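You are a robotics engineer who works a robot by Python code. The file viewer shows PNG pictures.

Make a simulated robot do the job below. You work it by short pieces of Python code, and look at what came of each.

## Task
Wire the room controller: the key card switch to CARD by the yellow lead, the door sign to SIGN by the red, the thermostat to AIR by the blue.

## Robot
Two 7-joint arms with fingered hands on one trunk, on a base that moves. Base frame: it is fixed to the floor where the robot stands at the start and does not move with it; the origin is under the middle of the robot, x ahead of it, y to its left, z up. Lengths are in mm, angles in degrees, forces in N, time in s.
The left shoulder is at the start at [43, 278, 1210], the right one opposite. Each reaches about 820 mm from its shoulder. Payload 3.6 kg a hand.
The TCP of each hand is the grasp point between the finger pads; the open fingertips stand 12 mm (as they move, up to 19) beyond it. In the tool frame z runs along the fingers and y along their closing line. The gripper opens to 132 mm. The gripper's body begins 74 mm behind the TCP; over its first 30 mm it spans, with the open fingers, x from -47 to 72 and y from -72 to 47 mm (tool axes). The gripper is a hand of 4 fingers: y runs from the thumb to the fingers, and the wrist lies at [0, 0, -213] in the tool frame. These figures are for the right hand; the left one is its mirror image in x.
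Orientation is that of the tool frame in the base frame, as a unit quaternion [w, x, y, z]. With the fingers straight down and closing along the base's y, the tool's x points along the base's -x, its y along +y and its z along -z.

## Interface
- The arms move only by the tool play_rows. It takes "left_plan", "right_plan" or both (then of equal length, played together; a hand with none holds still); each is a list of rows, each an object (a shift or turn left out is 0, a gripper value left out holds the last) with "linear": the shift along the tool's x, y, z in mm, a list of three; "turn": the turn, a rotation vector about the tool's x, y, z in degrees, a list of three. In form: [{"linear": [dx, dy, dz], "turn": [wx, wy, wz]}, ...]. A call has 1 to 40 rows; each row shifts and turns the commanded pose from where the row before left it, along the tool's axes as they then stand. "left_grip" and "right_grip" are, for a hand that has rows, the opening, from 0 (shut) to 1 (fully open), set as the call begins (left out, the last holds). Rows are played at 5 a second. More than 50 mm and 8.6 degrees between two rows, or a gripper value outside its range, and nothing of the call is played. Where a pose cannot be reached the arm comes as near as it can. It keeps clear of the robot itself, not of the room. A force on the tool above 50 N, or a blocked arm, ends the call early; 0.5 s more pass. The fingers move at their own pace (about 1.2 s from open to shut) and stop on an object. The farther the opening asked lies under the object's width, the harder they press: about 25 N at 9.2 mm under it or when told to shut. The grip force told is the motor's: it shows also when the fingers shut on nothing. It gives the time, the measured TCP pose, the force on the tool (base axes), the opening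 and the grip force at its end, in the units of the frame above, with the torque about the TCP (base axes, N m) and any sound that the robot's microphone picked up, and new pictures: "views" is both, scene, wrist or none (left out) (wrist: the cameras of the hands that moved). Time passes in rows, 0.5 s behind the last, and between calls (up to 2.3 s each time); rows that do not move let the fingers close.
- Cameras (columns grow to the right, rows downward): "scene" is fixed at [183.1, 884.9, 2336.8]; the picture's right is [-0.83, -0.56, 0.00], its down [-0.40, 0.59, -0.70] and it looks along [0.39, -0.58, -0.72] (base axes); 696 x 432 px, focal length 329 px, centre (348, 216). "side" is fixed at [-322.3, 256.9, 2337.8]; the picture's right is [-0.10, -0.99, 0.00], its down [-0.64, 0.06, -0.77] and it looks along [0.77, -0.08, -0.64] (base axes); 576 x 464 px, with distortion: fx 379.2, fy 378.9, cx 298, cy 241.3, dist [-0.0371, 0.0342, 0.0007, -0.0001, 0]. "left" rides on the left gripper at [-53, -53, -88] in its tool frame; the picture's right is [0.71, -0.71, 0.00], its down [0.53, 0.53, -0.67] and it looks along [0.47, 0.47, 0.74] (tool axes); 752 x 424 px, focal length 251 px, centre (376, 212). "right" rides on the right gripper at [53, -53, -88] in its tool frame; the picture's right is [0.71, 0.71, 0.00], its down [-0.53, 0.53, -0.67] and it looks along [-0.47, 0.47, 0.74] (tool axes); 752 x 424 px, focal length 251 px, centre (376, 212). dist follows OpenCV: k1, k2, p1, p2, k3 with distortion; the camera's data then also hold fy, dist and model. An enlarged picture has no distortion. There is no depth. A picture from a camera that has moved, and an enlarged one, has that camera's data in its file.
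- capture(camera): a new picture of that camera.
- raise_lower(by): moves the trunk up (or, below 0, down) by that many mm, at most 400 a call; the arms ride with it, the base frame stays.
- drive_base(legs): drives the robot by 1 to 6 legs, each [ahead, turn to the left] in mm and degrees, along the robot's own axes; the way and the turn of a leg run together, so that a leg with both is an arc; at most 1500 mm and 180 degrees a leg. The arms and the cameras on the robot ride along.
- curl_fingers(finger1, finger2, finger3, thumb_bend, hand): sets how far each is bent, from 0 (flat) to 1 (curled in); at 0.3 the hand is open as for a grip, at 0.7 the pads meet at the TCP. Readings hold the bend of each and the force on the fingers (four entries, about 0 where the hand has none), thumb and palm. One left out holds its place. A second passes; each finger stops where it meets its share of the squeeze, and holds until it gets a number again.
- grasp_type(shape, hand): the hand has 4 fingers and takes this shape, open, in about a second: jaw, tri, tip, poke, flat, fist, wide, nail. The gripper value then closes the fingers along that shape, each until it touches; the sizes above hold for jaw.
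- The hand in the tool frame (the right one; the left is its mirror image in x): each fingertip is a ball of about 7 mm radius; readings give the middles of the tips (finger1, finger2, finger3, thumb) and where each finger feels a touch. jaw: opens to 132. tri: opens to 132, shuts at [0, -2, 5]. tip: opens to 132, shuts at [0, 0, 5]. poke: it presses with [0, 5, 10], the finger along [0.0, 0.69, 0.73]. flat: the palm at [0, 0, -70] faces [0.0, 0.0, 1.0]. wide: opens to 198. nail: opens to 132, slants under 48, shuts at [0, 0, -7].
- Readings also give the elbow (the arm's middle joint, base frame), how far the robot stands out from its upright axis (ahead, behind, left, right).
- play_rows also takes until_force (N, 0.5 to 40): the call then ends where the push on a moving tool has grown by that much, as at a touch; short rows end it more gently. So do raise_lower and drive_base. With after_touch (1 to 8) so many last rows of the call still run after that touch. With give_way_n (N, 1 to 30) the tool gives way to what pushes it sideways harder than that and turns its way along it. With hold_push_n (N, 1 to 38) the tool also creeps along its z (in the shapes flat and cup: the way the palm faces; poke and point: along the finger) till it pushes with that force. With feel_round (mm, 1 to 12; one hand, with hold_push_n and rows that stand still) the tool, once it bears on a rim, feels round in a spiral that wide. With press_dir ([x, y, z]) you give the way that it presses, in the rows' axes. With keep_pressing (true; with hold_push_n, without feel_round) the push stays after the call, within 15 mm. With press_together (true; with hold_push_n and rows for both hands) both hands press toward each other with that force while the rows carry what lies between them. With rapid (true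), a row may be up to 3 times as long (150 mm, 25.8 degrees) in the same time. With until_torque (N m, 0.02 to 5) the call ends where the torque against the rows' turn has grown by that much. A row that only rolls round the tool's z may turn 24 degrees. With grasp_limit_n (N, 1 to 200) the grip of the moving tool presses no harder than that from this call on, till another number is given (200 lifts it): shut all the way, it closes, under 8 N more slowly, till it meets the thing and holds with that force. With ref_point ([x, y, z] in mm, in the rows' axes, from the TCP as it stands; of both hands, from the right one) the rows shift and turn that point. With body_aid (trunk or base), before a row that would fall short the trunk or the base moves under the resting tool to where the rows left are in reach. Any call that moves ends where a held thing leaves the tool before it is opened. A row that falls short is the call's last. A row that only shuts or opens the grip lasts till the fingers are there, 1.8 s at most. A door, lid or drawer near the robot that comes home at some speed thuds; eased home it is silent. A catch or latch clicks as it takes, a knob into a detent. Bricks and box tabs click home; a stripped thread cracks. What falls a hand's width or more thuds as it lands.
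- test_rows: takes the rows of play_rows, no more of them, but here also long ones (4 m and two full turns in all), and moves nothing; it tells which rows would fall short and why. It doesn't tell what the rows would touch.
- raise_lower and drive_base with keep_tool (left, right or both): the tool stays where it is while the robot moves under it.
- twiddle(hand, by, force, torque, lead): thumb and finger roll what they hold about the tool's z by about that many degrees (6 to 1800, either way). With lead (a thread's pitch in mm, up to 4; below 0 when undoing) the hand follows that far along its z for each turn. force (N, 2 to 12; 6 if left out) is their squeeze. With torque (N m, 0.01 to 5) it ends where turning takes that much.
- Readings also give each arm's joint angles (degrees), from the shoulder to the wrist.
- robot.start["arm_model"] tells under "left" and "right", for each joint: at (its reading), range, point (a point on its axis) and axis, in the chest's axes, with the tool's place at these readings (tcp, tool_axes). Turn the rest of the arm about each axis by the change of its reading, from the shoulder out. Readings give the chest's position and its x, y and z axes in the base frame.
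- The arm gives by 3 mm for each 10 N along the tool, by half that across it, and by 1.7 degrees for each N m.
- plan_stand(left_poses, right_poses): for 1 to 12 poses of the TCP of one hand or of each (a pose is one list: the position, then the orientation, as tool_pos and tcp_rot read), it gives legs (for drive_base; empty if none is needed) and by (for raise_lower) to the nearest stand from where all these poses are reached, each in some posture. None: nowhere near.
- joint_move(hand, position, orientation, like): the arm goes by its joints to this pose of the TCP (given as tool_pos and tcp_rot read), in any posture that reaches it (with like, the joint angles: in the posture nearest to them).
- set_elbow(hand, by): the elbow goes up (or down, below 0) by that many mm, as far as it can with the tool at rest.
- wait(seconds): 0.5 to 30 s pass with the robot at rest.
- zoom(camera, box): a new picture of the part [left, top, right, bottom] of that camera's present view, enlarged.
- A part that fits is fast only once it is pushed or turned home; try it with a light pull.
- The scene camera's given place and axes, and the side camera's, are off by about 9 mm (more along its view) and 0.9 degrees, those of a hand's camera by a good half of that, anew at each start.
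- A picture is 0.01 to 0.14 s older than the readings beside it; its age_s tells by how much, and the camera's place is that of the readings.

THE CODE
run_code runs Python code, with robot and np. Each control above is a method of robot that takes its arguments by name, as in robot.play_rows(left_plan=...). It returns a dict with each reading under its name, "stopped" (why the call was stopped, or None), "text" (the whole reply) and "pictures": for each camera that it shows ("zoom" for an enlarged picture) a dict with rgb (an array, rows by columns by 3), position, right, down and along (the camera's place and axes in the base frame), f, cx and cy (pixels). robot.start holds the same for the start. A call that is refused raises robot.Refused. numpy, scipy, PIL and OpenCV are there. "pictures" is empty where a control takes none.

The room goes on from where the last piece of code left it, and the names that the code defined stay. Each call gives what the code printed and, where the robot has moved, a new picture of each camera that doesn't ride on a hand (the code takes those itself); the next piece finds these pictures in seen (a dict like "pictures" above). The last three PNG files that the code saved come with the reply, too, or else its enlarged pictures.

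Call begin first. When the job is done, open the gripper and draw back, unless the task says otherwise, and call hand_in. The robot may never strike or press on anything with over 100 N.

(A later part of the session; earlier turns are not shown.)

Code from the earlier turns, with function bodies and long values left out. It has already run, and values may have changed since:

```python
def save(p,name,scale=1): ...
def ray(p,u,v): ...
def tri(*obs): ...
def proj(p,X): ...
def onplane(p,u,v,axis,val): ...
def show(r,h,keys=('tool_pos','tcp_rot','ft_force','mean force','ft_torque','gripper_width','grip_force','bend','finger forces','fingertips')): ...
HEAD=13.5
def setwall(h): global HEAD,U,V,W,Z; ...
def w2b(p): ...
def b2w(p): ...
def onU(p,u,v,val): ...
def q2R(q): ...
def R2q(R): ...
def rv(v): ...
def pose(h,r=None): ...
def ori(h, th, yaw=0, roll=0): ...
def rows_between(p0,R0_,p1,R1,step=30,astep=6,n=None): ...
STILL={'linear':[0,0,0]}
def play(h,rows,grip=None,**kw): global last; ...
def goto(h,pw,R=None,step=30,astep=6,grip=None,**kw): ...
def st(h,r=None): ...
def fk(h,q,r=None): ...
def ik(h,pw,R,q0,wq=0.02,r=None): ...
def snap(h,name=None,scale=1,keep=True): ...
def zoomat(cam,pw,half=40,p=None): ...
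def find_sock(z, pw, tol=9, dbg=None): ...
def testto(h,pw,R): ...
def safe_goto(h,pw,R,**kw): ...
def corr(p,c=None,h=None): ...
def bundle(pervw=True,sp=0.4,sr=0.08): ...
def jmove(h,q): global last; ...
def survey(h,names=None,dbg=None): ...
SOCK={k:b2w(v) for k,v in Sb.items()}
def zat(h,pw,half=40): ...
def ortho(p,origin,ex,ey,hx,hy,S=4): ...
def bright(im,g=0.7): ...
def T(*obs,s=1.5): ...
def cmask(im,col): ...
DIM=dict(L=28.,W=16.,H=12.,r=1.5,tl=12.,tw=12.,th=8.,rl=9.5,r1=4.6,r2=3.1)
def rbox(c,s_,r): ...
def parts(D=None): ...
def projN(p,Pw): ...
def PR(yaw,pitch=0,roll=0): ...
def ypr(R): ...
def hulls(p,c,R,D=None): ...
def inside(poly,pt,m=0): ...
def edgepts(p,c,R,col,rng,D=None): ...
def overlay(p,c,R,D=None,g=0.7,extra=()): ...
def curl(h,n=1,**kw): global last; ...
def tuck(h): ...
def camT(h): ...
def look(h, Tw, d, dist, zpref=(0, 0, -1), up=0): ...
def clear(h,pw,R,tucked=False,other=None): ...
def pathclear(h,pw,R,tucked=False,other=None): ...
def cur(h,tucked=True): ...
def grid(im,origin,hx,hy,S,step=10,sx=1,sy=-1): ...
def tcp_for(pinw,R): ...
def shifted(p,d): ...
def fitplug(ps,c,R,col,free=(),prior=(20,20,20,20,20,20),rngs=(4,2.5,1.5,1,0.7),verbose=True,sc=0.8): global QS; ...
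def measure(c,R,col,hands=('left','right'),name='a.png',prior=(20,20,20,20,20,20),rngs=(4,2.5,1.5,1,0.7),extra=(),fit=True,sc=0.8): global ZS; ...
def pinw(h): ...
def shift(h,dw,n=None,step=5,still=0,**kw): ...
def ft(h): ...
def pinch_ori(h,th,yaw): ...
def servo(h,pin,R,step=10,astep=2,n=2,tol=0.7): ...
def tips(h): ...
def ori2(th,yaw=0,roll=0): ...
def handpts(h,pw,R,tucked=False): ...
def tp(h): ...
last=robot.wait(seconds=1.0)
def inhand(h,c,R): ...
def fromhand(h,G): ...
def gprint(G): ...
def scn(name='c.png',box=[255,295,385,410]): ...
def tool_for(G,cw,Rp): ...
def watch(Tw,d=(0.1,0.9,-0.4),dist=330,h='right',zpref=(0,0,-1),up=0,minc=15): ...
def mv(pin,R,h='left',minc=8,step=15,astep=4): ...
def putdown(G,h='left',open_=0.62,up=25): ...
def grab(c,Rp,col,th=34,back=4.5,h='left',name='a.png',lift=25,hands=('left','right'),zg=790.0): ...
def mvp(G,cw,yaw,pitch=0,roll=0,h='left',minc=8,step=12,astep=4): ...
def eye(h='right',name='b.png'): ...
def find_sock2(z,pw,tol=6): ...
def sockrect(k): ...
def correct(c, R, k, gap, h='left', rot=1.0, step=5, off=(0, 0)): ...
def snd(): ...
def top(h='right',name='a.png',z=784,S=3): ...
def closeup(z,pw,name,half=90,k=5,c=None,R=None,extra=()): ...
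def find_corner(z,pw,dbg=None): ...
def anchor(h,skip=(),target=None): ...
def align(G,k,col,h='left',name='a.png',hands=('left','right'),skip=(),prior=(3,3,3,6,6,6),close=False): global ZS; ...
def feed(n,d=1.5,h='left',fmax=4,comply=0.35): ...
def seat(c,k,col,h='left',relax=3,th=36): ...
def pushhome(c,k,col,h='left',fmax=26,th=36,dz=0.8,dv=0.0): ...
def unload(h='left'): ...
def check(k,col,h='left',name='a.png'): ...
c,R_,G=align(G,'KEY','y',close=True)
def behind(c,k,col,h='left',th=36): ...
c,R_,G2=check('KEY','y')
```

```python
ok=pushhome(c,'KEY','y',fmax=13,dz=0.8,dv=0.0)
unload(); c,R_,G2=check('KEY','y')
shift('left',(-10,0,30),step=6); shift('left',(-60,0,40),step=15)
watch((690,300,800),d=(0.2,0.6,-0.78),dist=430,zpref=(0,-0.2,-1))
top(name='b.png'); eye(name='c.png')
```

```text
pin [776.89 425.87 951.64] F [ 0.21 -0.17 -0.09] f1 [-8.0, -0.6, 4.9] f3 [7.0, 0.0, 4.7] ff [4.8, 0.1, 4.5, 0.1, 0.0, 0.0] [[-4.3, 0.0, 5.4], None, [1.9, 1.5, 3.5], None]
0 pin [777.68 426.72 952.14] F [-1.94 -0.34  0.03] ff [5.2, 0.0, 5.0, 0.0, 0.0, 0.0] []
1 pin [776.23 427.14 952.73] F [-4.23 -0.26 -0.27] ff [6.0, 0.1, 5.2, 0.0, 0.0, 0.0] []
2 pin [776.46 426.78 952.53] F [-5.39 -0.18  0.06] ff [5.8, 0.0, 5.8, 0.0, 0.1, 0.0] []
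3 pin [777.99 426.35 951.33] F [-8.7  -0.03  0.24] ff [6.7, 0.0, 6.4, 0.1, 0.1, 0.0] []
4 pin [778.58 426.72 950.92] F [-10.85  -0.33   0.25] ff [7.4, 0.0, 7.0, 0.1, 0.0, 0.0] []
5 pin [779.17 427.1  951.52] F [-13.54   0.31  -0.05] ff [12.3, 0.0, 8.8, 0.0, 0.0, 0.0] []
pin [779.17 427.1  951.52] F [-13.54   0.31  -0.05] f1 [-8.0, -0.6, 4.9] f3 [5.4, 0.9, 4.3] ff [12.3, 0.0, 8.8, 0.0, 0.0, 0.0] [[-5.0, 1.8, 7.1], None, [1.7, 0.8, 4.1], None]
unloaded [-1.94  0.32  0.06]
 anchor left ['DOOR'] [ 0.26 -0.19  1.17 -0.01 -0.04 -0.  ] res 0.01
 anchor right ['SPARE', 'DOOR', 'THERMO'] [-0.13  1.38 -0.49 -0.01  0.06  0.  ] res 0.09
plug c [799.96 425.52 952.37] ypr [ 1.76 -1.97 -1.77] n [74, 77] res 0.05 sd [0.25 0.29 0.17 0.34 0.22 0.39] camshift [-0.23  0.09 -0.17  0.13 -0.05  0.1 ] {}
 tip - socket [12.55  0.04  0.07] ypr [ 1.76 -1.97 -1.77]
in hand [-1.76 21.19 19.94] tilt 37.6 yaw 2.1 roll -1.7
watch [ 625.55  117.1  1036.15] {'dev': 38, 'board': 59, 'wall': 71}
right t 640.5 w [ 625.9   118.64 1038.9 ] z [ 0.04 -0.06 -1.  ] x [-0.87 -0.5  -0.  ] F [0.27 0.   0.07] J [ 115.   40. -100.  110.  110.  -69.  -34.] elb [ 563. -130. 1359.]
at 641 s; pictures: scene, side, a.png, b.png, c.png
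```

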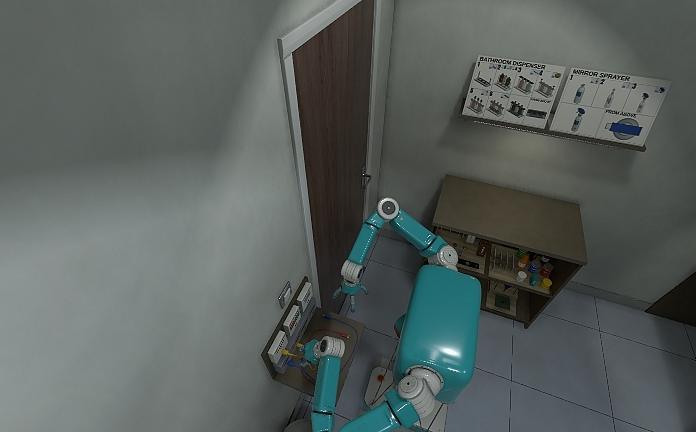

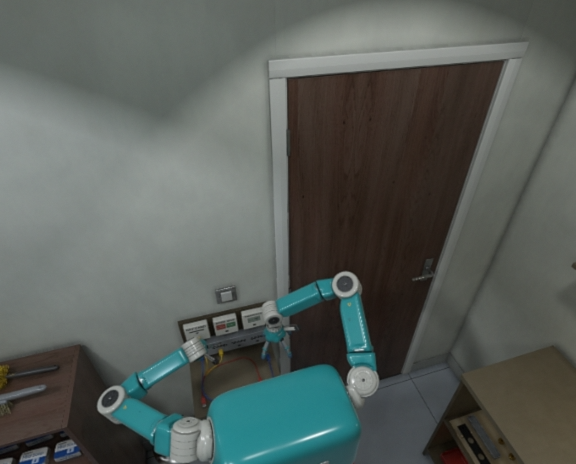

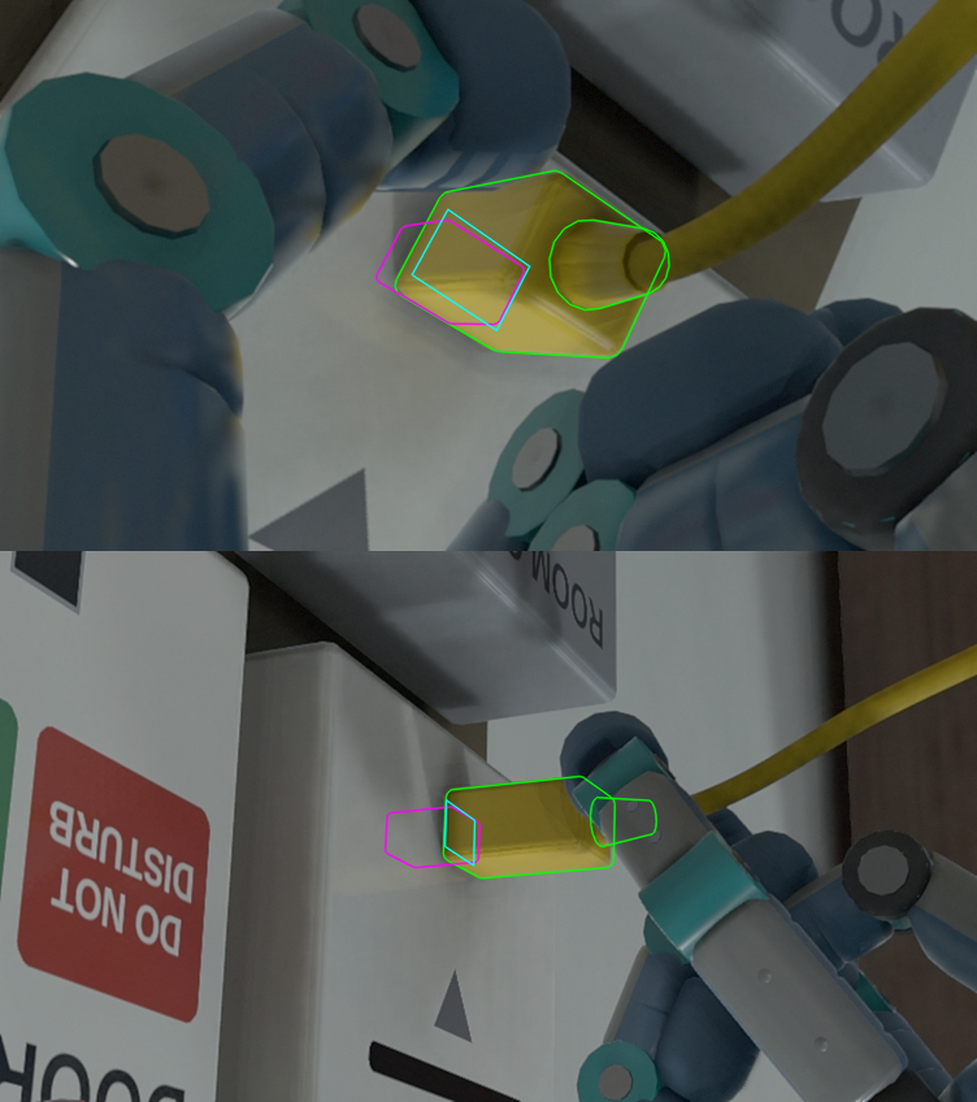

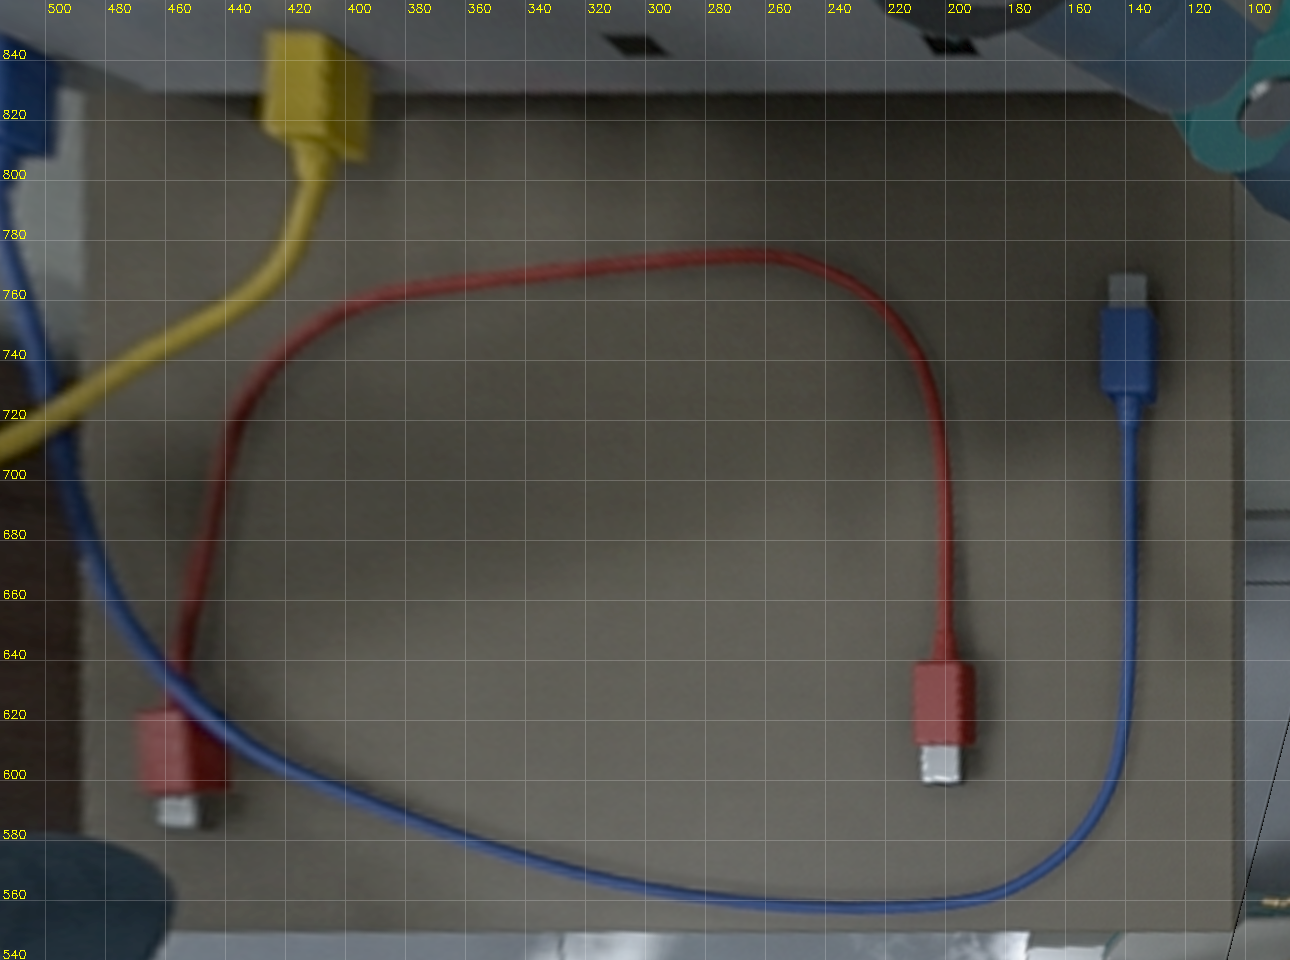

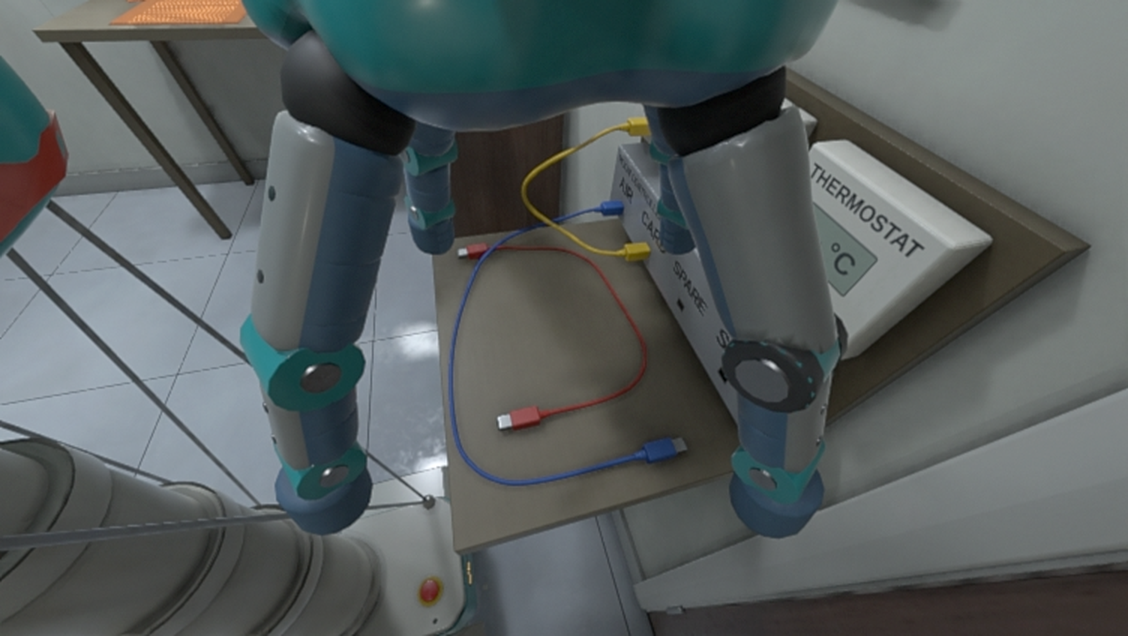

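```python
mv((640,400,1040),ori2(20,0)); st('right')
print(b2w(last['robot x, y, heading'][:2]+[0]),last['robot x, y, heading'],last['stands out'])
hd=last['robot x, y, heading'][2]
last=robot.drive_base(legs=[[0,HEAD+32-hd],[-283,0],[0,-32],[235,0]])
print(last['stopped'],b2w(last['robot x, y, heading'][:2]+[0]),last['robot x, y, heading']); st('left'); st('right')
```

```text
{'dev': 101, 'board': 123, 'wall': 132} left t 642.1 w [ 637.07  399.2  1045.6 ] z [ 0.35 -0.   -0.94] x [ 0.  1. -0.] F [-0.17 -0.78 -0.4 ] J [  66.   57.  -49.  132.   72. -101.   81.] elb [ 509.  674. 1178.]
right t 642.1 w [ 626.    118.62 1038.7 ] z [ 0.04 -0.06 -1.  ] x [-0.87 -0.5  -0.  ] F [-1.05  0.33 -0.3 ] J [ 115.   40. -100.  110.  110.  -68.  -34.] elb [ 562. -131. 1364.]
[239.03 193.63   0.  ] [193.3, 239.3, 13.2] [460.0, 260.0, 547.0, 392.0]
None [231.18  44.89   0.  ] [216.7, 92.2, 12.7]
left t 649.2 w [ 636.63  250.72 1045.8 ] z [ 0.35 -0.   -0.94] x [0. 1. 0.] F [-0.28 -0.35  0.3 ] J [  66.   56.  -49.  131.   72. -101.   80.] elb [ 507.  528. 1178.]
right t 649.2 w [ 620.42  -30.5  1038.9 ] z [ 0.04 -0.06 -1.  ] x [-0.87 -0.49 -0.  ] F [-0.45 -0.21 -0.2 ] J [ 114.   40. -100.  110.  110.  -69.  -34.] elb [ 558. -278. 1364.]
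at 649 s; pictures: scene, side
```

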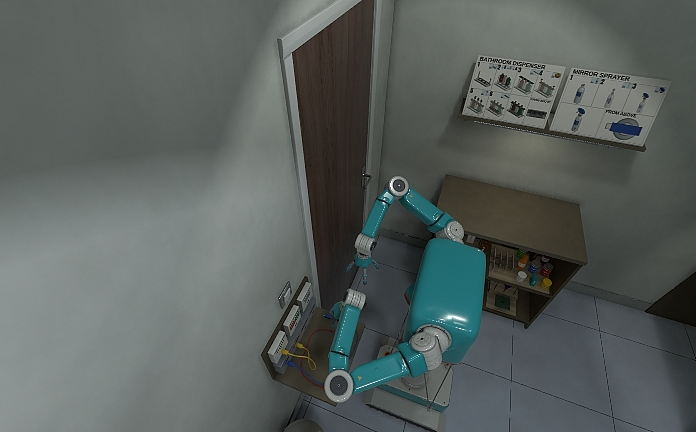

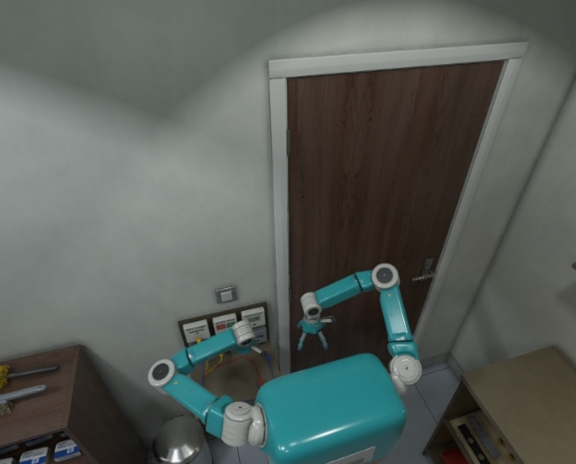

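```python
watch((650,200,820),d=(0.1,0.9,-0.42),dist=350)
cR,RR=measure((626,201,786),PR(180),'r',hands=('right',),prior=(9,9,0.3,1,1,20),rngs=(6,4,2.5,1.5,1,0.7))
yaw=ypr(RR)[0]%360; tgt=cR-PR(yaw)[:,0]*5
mv([635,240,960],ori2(10,300)); mv([630,215,910],ori2(10,240)); mv([tgt[0],tgt[1],860],ori2(24,yaw)); mv([tgt[0],tgt[1],815],ori2(32,yaw)); play('left',[STILL]*2)
cR,RR=measure(cR,PR(yaw),'r',prior=(9,9,1,3,3,20),name='b.png'); scn()
```

```text
watch [623.9   -3.65 913.44] {'other': 138, 'ctrl': 141, 'frame': 142}
right t 651.5 w [624.71  -3.71 912.  ] z [ 0.05  0.39 -0.92] x [-0.78 -0.56 -0.28] F [0.05 0.06 0.09] J [  93.   44. -104.  114.   84.  -37.  -38.] elb [ 578. -336. 1255.]
plug c [624.57 203.28 785.89] ypr [-179.76    0.02    0.22] n [112] res 0.03 sd [0.8  1.21 0.29 0.63 0.49 0.8 ] camshift [ 0.01 -0.02  0.79] {}
{'dev': 131, 'ctrl': 146, 'board': 155} left t 655.2 w [633.97 238.71 963.5 ] z [ 0.09 -0.15 -0.98] x [ 0.86  0.5  -0.  ] F [0.2  0.47 1.  ] J [ 60.  57. -55. 120.  79. -87.  11.] elb [ 495.  534. 1147.]
{'ctrl': 123, 'shelf': 123, 'dev': 125} left t 658.8 w [631.57 216.01 915.3 ] z [-0.09 -0.14 -0.99] x [ 0.86 -0.51 -0.  ] F [0.42 0.52 0.1 ] J [ 61.  50. -63. 110.  83. -85. -52.] elb [ 514.  502. 1130.]
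{'dev': 44, 'ctrl': 60, 'board': 63} left t 662.5 w [630.46 203.16 865.6 ] z [-0.41 -0.   -0.91] x [ 0.01 -1.   -0.  ] F [0.52 0.5  0.1 ] J [  64.   35.  -69.   84.   92.  -96. -121.] elb [ 550.  435. 1105.]
{'dev': 11, 'shelf': 28, 'board': 35} left t 663.8 w [633.05 204.75 818.4 ] z [-0.53 -0.   -0.85] x [ 0.01 -1.   -0.  ] F [ 0.55  0.19 -0.3 ] J [  61.   28.  -71.   68.   94.  -97. -131.] elb [ 545.  401. 1079.]
plug c [623.32 200.32 785.47] ypr [-179.56    0.21    1.14] n [85, 93] res 0.04 sd [0.58 0.68 0.52 0.59 0.19 0.23] camshift [ 1.29  1.19  0.92 -1.28 -1.16 -0.65] {}
at 665 s; pictures: scene, side, a.png, b.png, c.png
```

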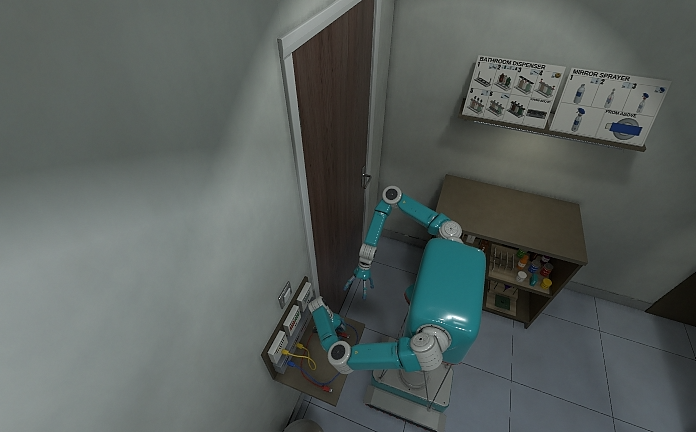

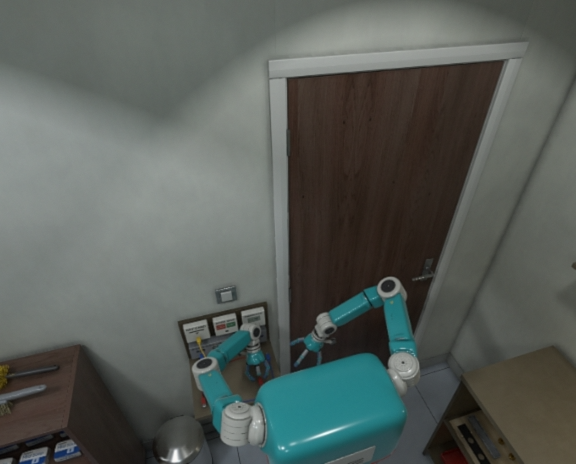

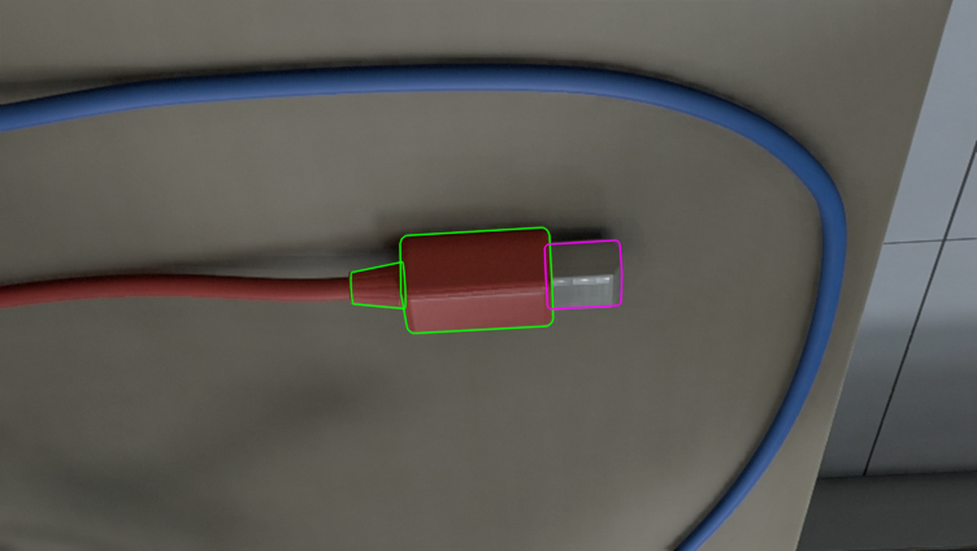

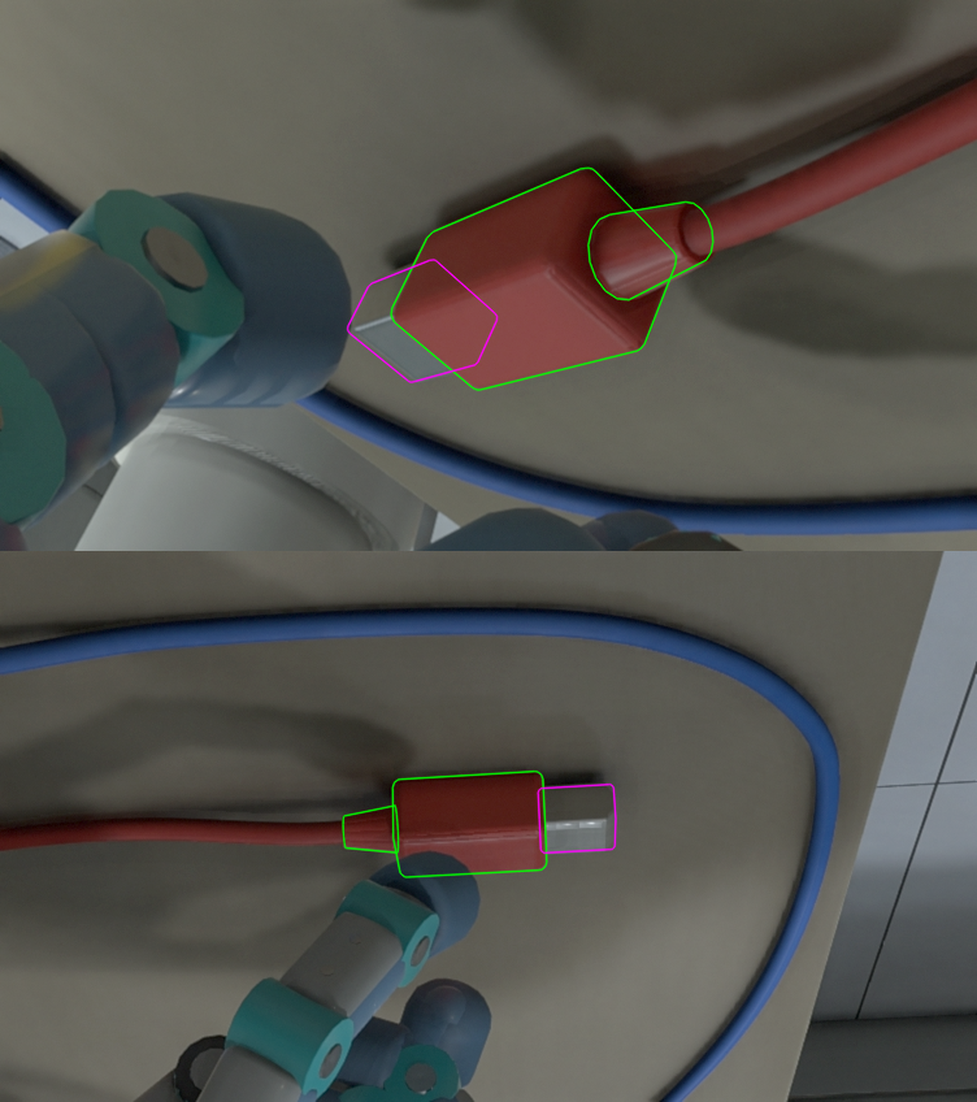

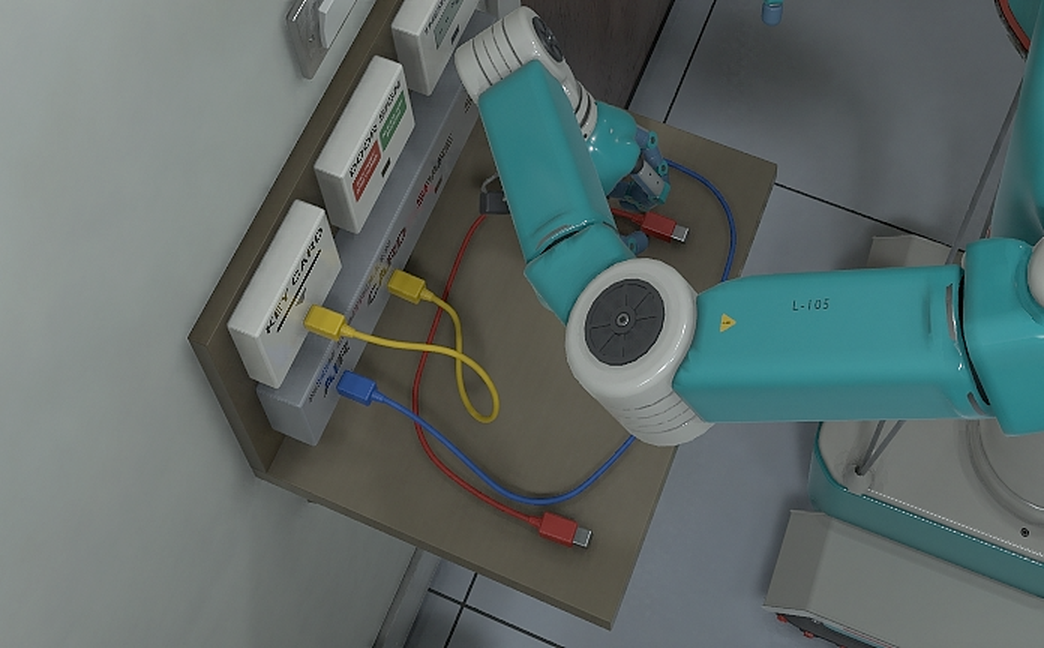

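```python
mv([628.5,200.5,808],ori2(32,180.3)); play('left',[STILL]*2)
cR,RR=measure(cR,PR(180.3),'r',prior=(9,9,1,3,3,20),name='b.png')
G=grab(cR,RR,'r',th=32,back=5,zg=789.8,name='a.png')
watch((690,150,820),d=(0.2,0.88,-0.42),dist=620); eye(name='c.png')
```

```text
{'dev': 11, 'shelf': 21, 'board': 34} left t 665.2 w [630.16 199.85 812.7 ] z [-0.53 -0.   -0.85] x [ 0. -1.  0.] F [ 0.26  0.76 -1.3 ] J [  61.   27.  -71.   67.   93.  -97. -131.] elb [ 546.  397. 1076.]
plug c [623.1  200.54 785.29] ypr [-179.45    0.23    0.99] n [83, 82] res 0.04 sd [0.58 0.69 0.53 0.63 0.2  0.23] camshift [ 1.43  1.2   0.76 -1.43 -1.2  -0.64] {}
pin [628.34 200.35 800.86] want [628.1  200.59 801.  ]
est [627.89 200.88 790.01] pin [627.36 201.49 791.26] F [0.04 0.08 0.15] f1 [-18.1, -0.4, 4.5] f3 [18.3, 0.3, 5.1] ff [0.0, 0.0, 0.0, 0.0, 0.1, 0.1] None
pin [627.38 201.58 791.16] F [ 0.07 -0.    0.17] f1 [-15.5, 1.2, 4.3] f3 [16.3, -0.5, 4.9] ff [0.0, 0.1, 0.0, 0.0, 0.0, 0.1] None
pin [627.35 201.48 791.36] F [-0.1   0.3   0.04] f1 [-14.5, 0.5, 6.0] f3 [12.8, -0.6, 6.3] ff [1.6, 0.0, 1.5, 0.1, 0.1, 0.0] [[-7.8, -0.4, 5.7], None, [7.9, -0.1, 6.2], None]
pin [627.28 201.6  791.16] F [0.4  0.16 0.16] f1 [-13.1, 0.0, 6.2] f3 [11.9, -0.6, 4.8] ff [7.8, 0.0, 7.7, 0.0, 0.0, 0.0] [[-8.5, 0.4, 6.6], None, [8.0, -0.1, 5.5], None]
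pin [627.65 201.42 814.46] F [-0.29  0.13 -0.19] f1 [-13.1, 0.0, 6.2] f3 [11.9, -0.6, 4.8] ff [7.8, 0.0, 7.8, 0.0, 0.0, 0.0] [[-8.4, 0.4, 6.1], None, [8.6, 0.3, 5.2], None]
plug c [624.05 201.37 810.16] ypr [-177.27    0.36    3.4 ] n [51, 41] res 0.05 sd [0.6  0.75 0.61 0.6  0.32 0.44] camshift [ 0.93  0.24  0.22 -0.97 -0.31 -0.33] {}
in hand [ 0.01  0.76 10.56] tilt 31.8 yaw 2.3 roll 3.3
watch [ 586.92 -287.99 1027.64] {'other': 106, 'ctrl': 140, 'frame': 144}
right t 682.6 w [ 585.82 -288.67 1028.1 ] z [ 0.08  0.39 -0.92] x [-0.84 -0.48 -0.28] F [ 0.01  0.16 -0.27] J [  96.  104. -103.  128.  116.  -55.  -90.] elb [ 342. -524. 1307.]
at 683 s; pictures: scene, side, b.png, a.png, c.png
```

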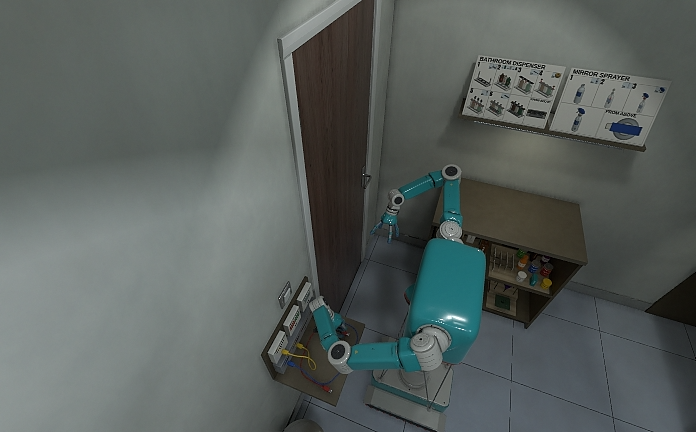

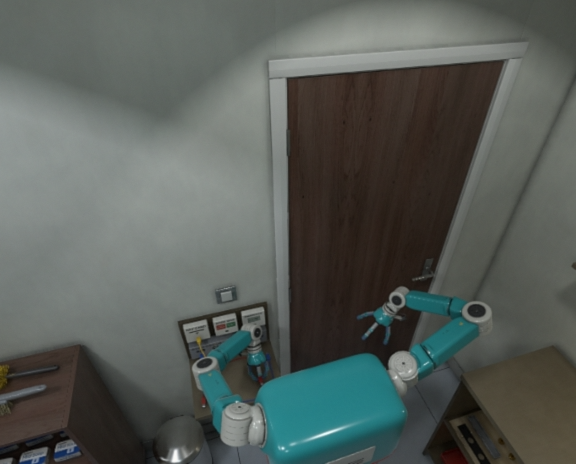

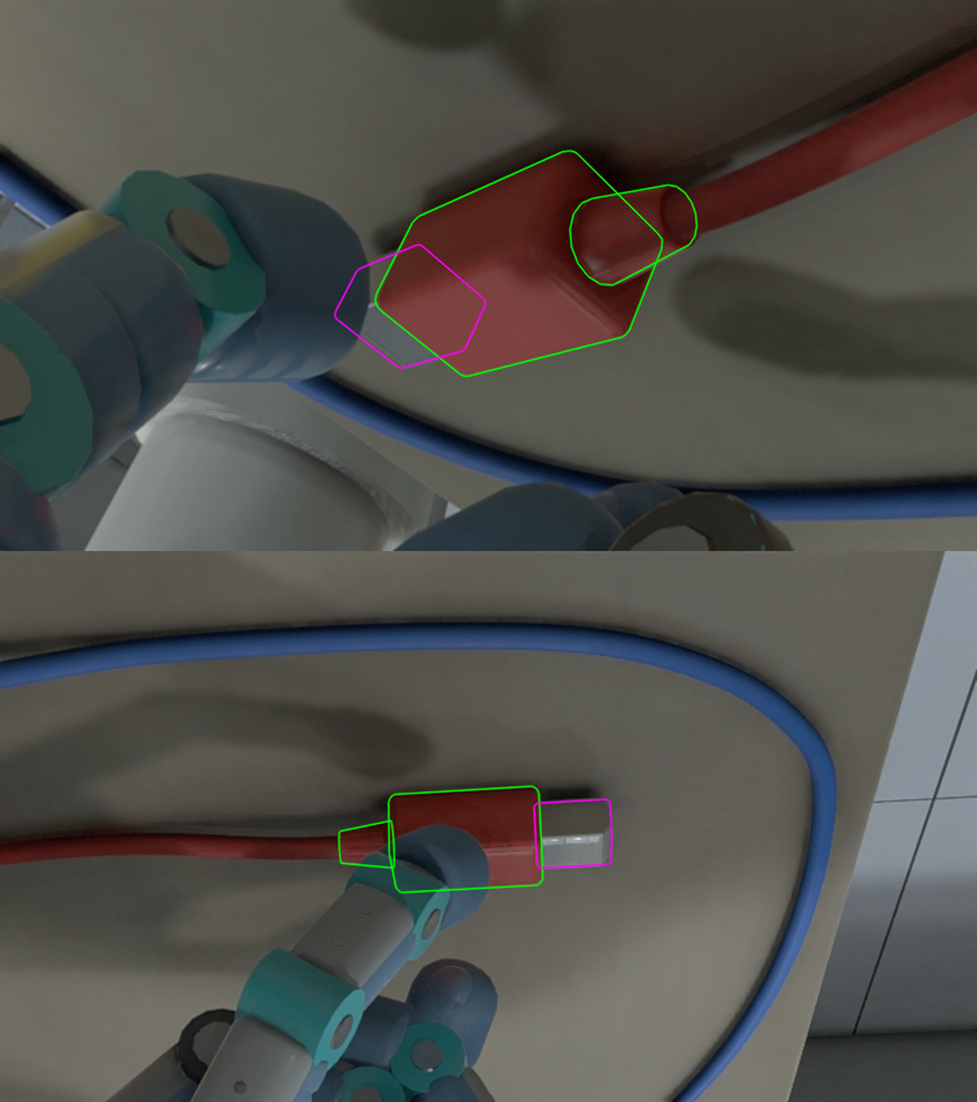

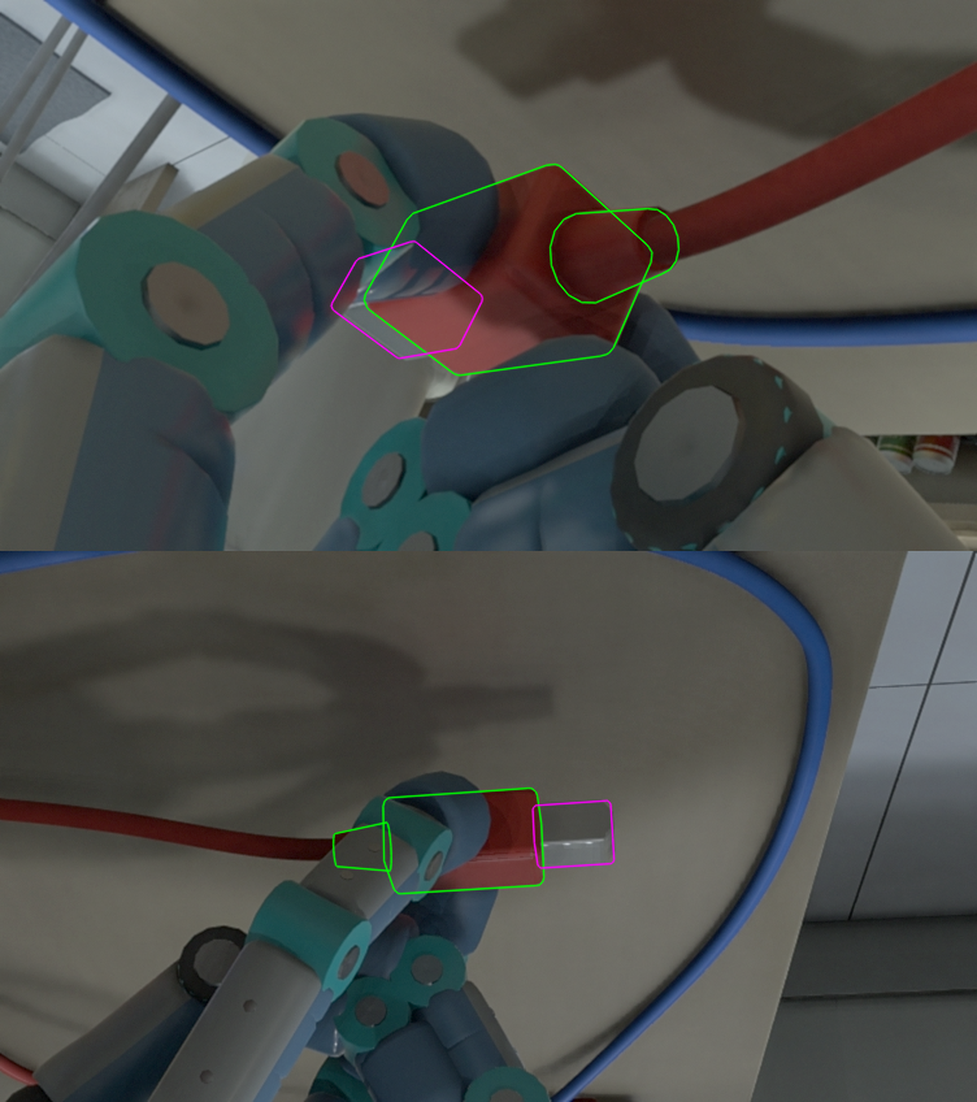

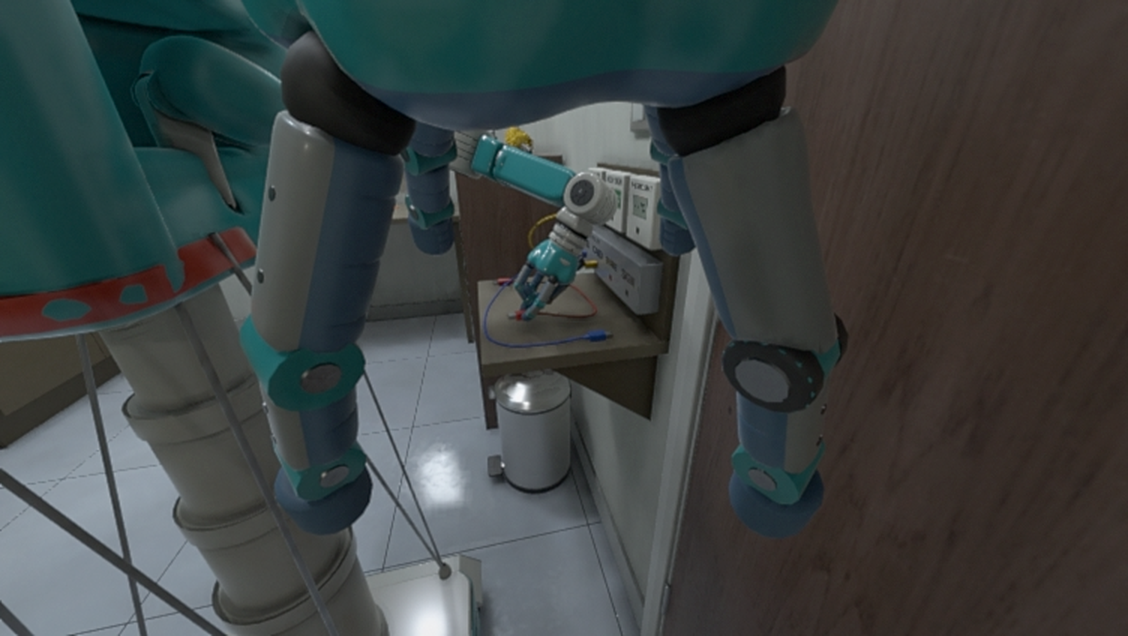

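```python
def eyez(Tw=(690,280,800),half=75,name='b.png',h='right'): save(bright(np.rot90(zat(h,Tw,half)['rgb'],2),0.75),name,1.5)
mvp(G,(622,175,845),215); mvp(G,(660,100,862),250); mvp(G,(705,10,868),275); scn('a.png'); tp('left')
mvp(G,(715,-50,868),278,step=8); scn(); eyez(); tp('left')
```

```text
{'dev': 13, 'shelf': 28, 'board': 37} left t 684.8 w [627.87 176.2  854.7 ] z [-0.47 -0.24 -0.85] x [ 0.54 -0.84 -0.06] F [ 1.1  -0.13  0.2 ] J [ 59.  35. -66.  80.  99. -89. -96.] elb [ 533.  439. 1085.]
{'dev': 29, 'board': 52, 'switch': 61} left t 687.1 w [662.91 104.71 868.7 ] z [-0.25 -0.47 -0.85] x [ 0.92 -0.38 -0.06] F [ 0.11 -0.94 -0.2 ] J [ 58.  33. -61.  84.  94. -74. -60.] elb [ 535.  431. 1072.]
{'dev': 43, 'board': 64, 'ctrl': 67} left t 689.3 w [704.62  19.   878.1 ] z [-0.01 -0.53 -0.84] x [ 1.    0.05 -0.05] F [-0.62  0.44 -0.6 ] J [ 62.  23. -63.  80.  81. -62. -28.] elb [ 549.  377. 1077.]
pin [704.55  16.33 873.88] F [-0.62  0.44 -0.6 ] f1 [-13.1, 0.0, 6.2] f3 [11.9, -0.6, 4.8] ff [7.8, 0.1, 7.8, 0.0, 0.0, 0.0] [[-7.7, -0.2, 4.8], None, [7.9, -0.2, 4.7], None]
{'dev': 52, 'frame': 63, 'board': 70} left t 691.4 w [715.61 -44.91 875.5 ] z [ 0.   -0.53 -0.85] x [ 0.99  0.1  -0.06] F [ 0.14  0.17 -0.3 ] J [ 66.  12. -64.  67.  79. -60. -26.] elb [ 559.  312. 1078.]
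pin [715.63 -47.55 871.25] F [ 0.14  0.17 -0.3 ] f1 [-13.1, 0.0, 6.2] f3 [11.9, -0.6, 4.8] ff [7.7, 0.0, 7.7, 0.0, 0.0, 0.0] [[-8.0, 0.0, 6.4], None, [8.5, -0.5, 5.2], None]
at 692 s; pictures: scene, side, a.png, c.png, b.png
```

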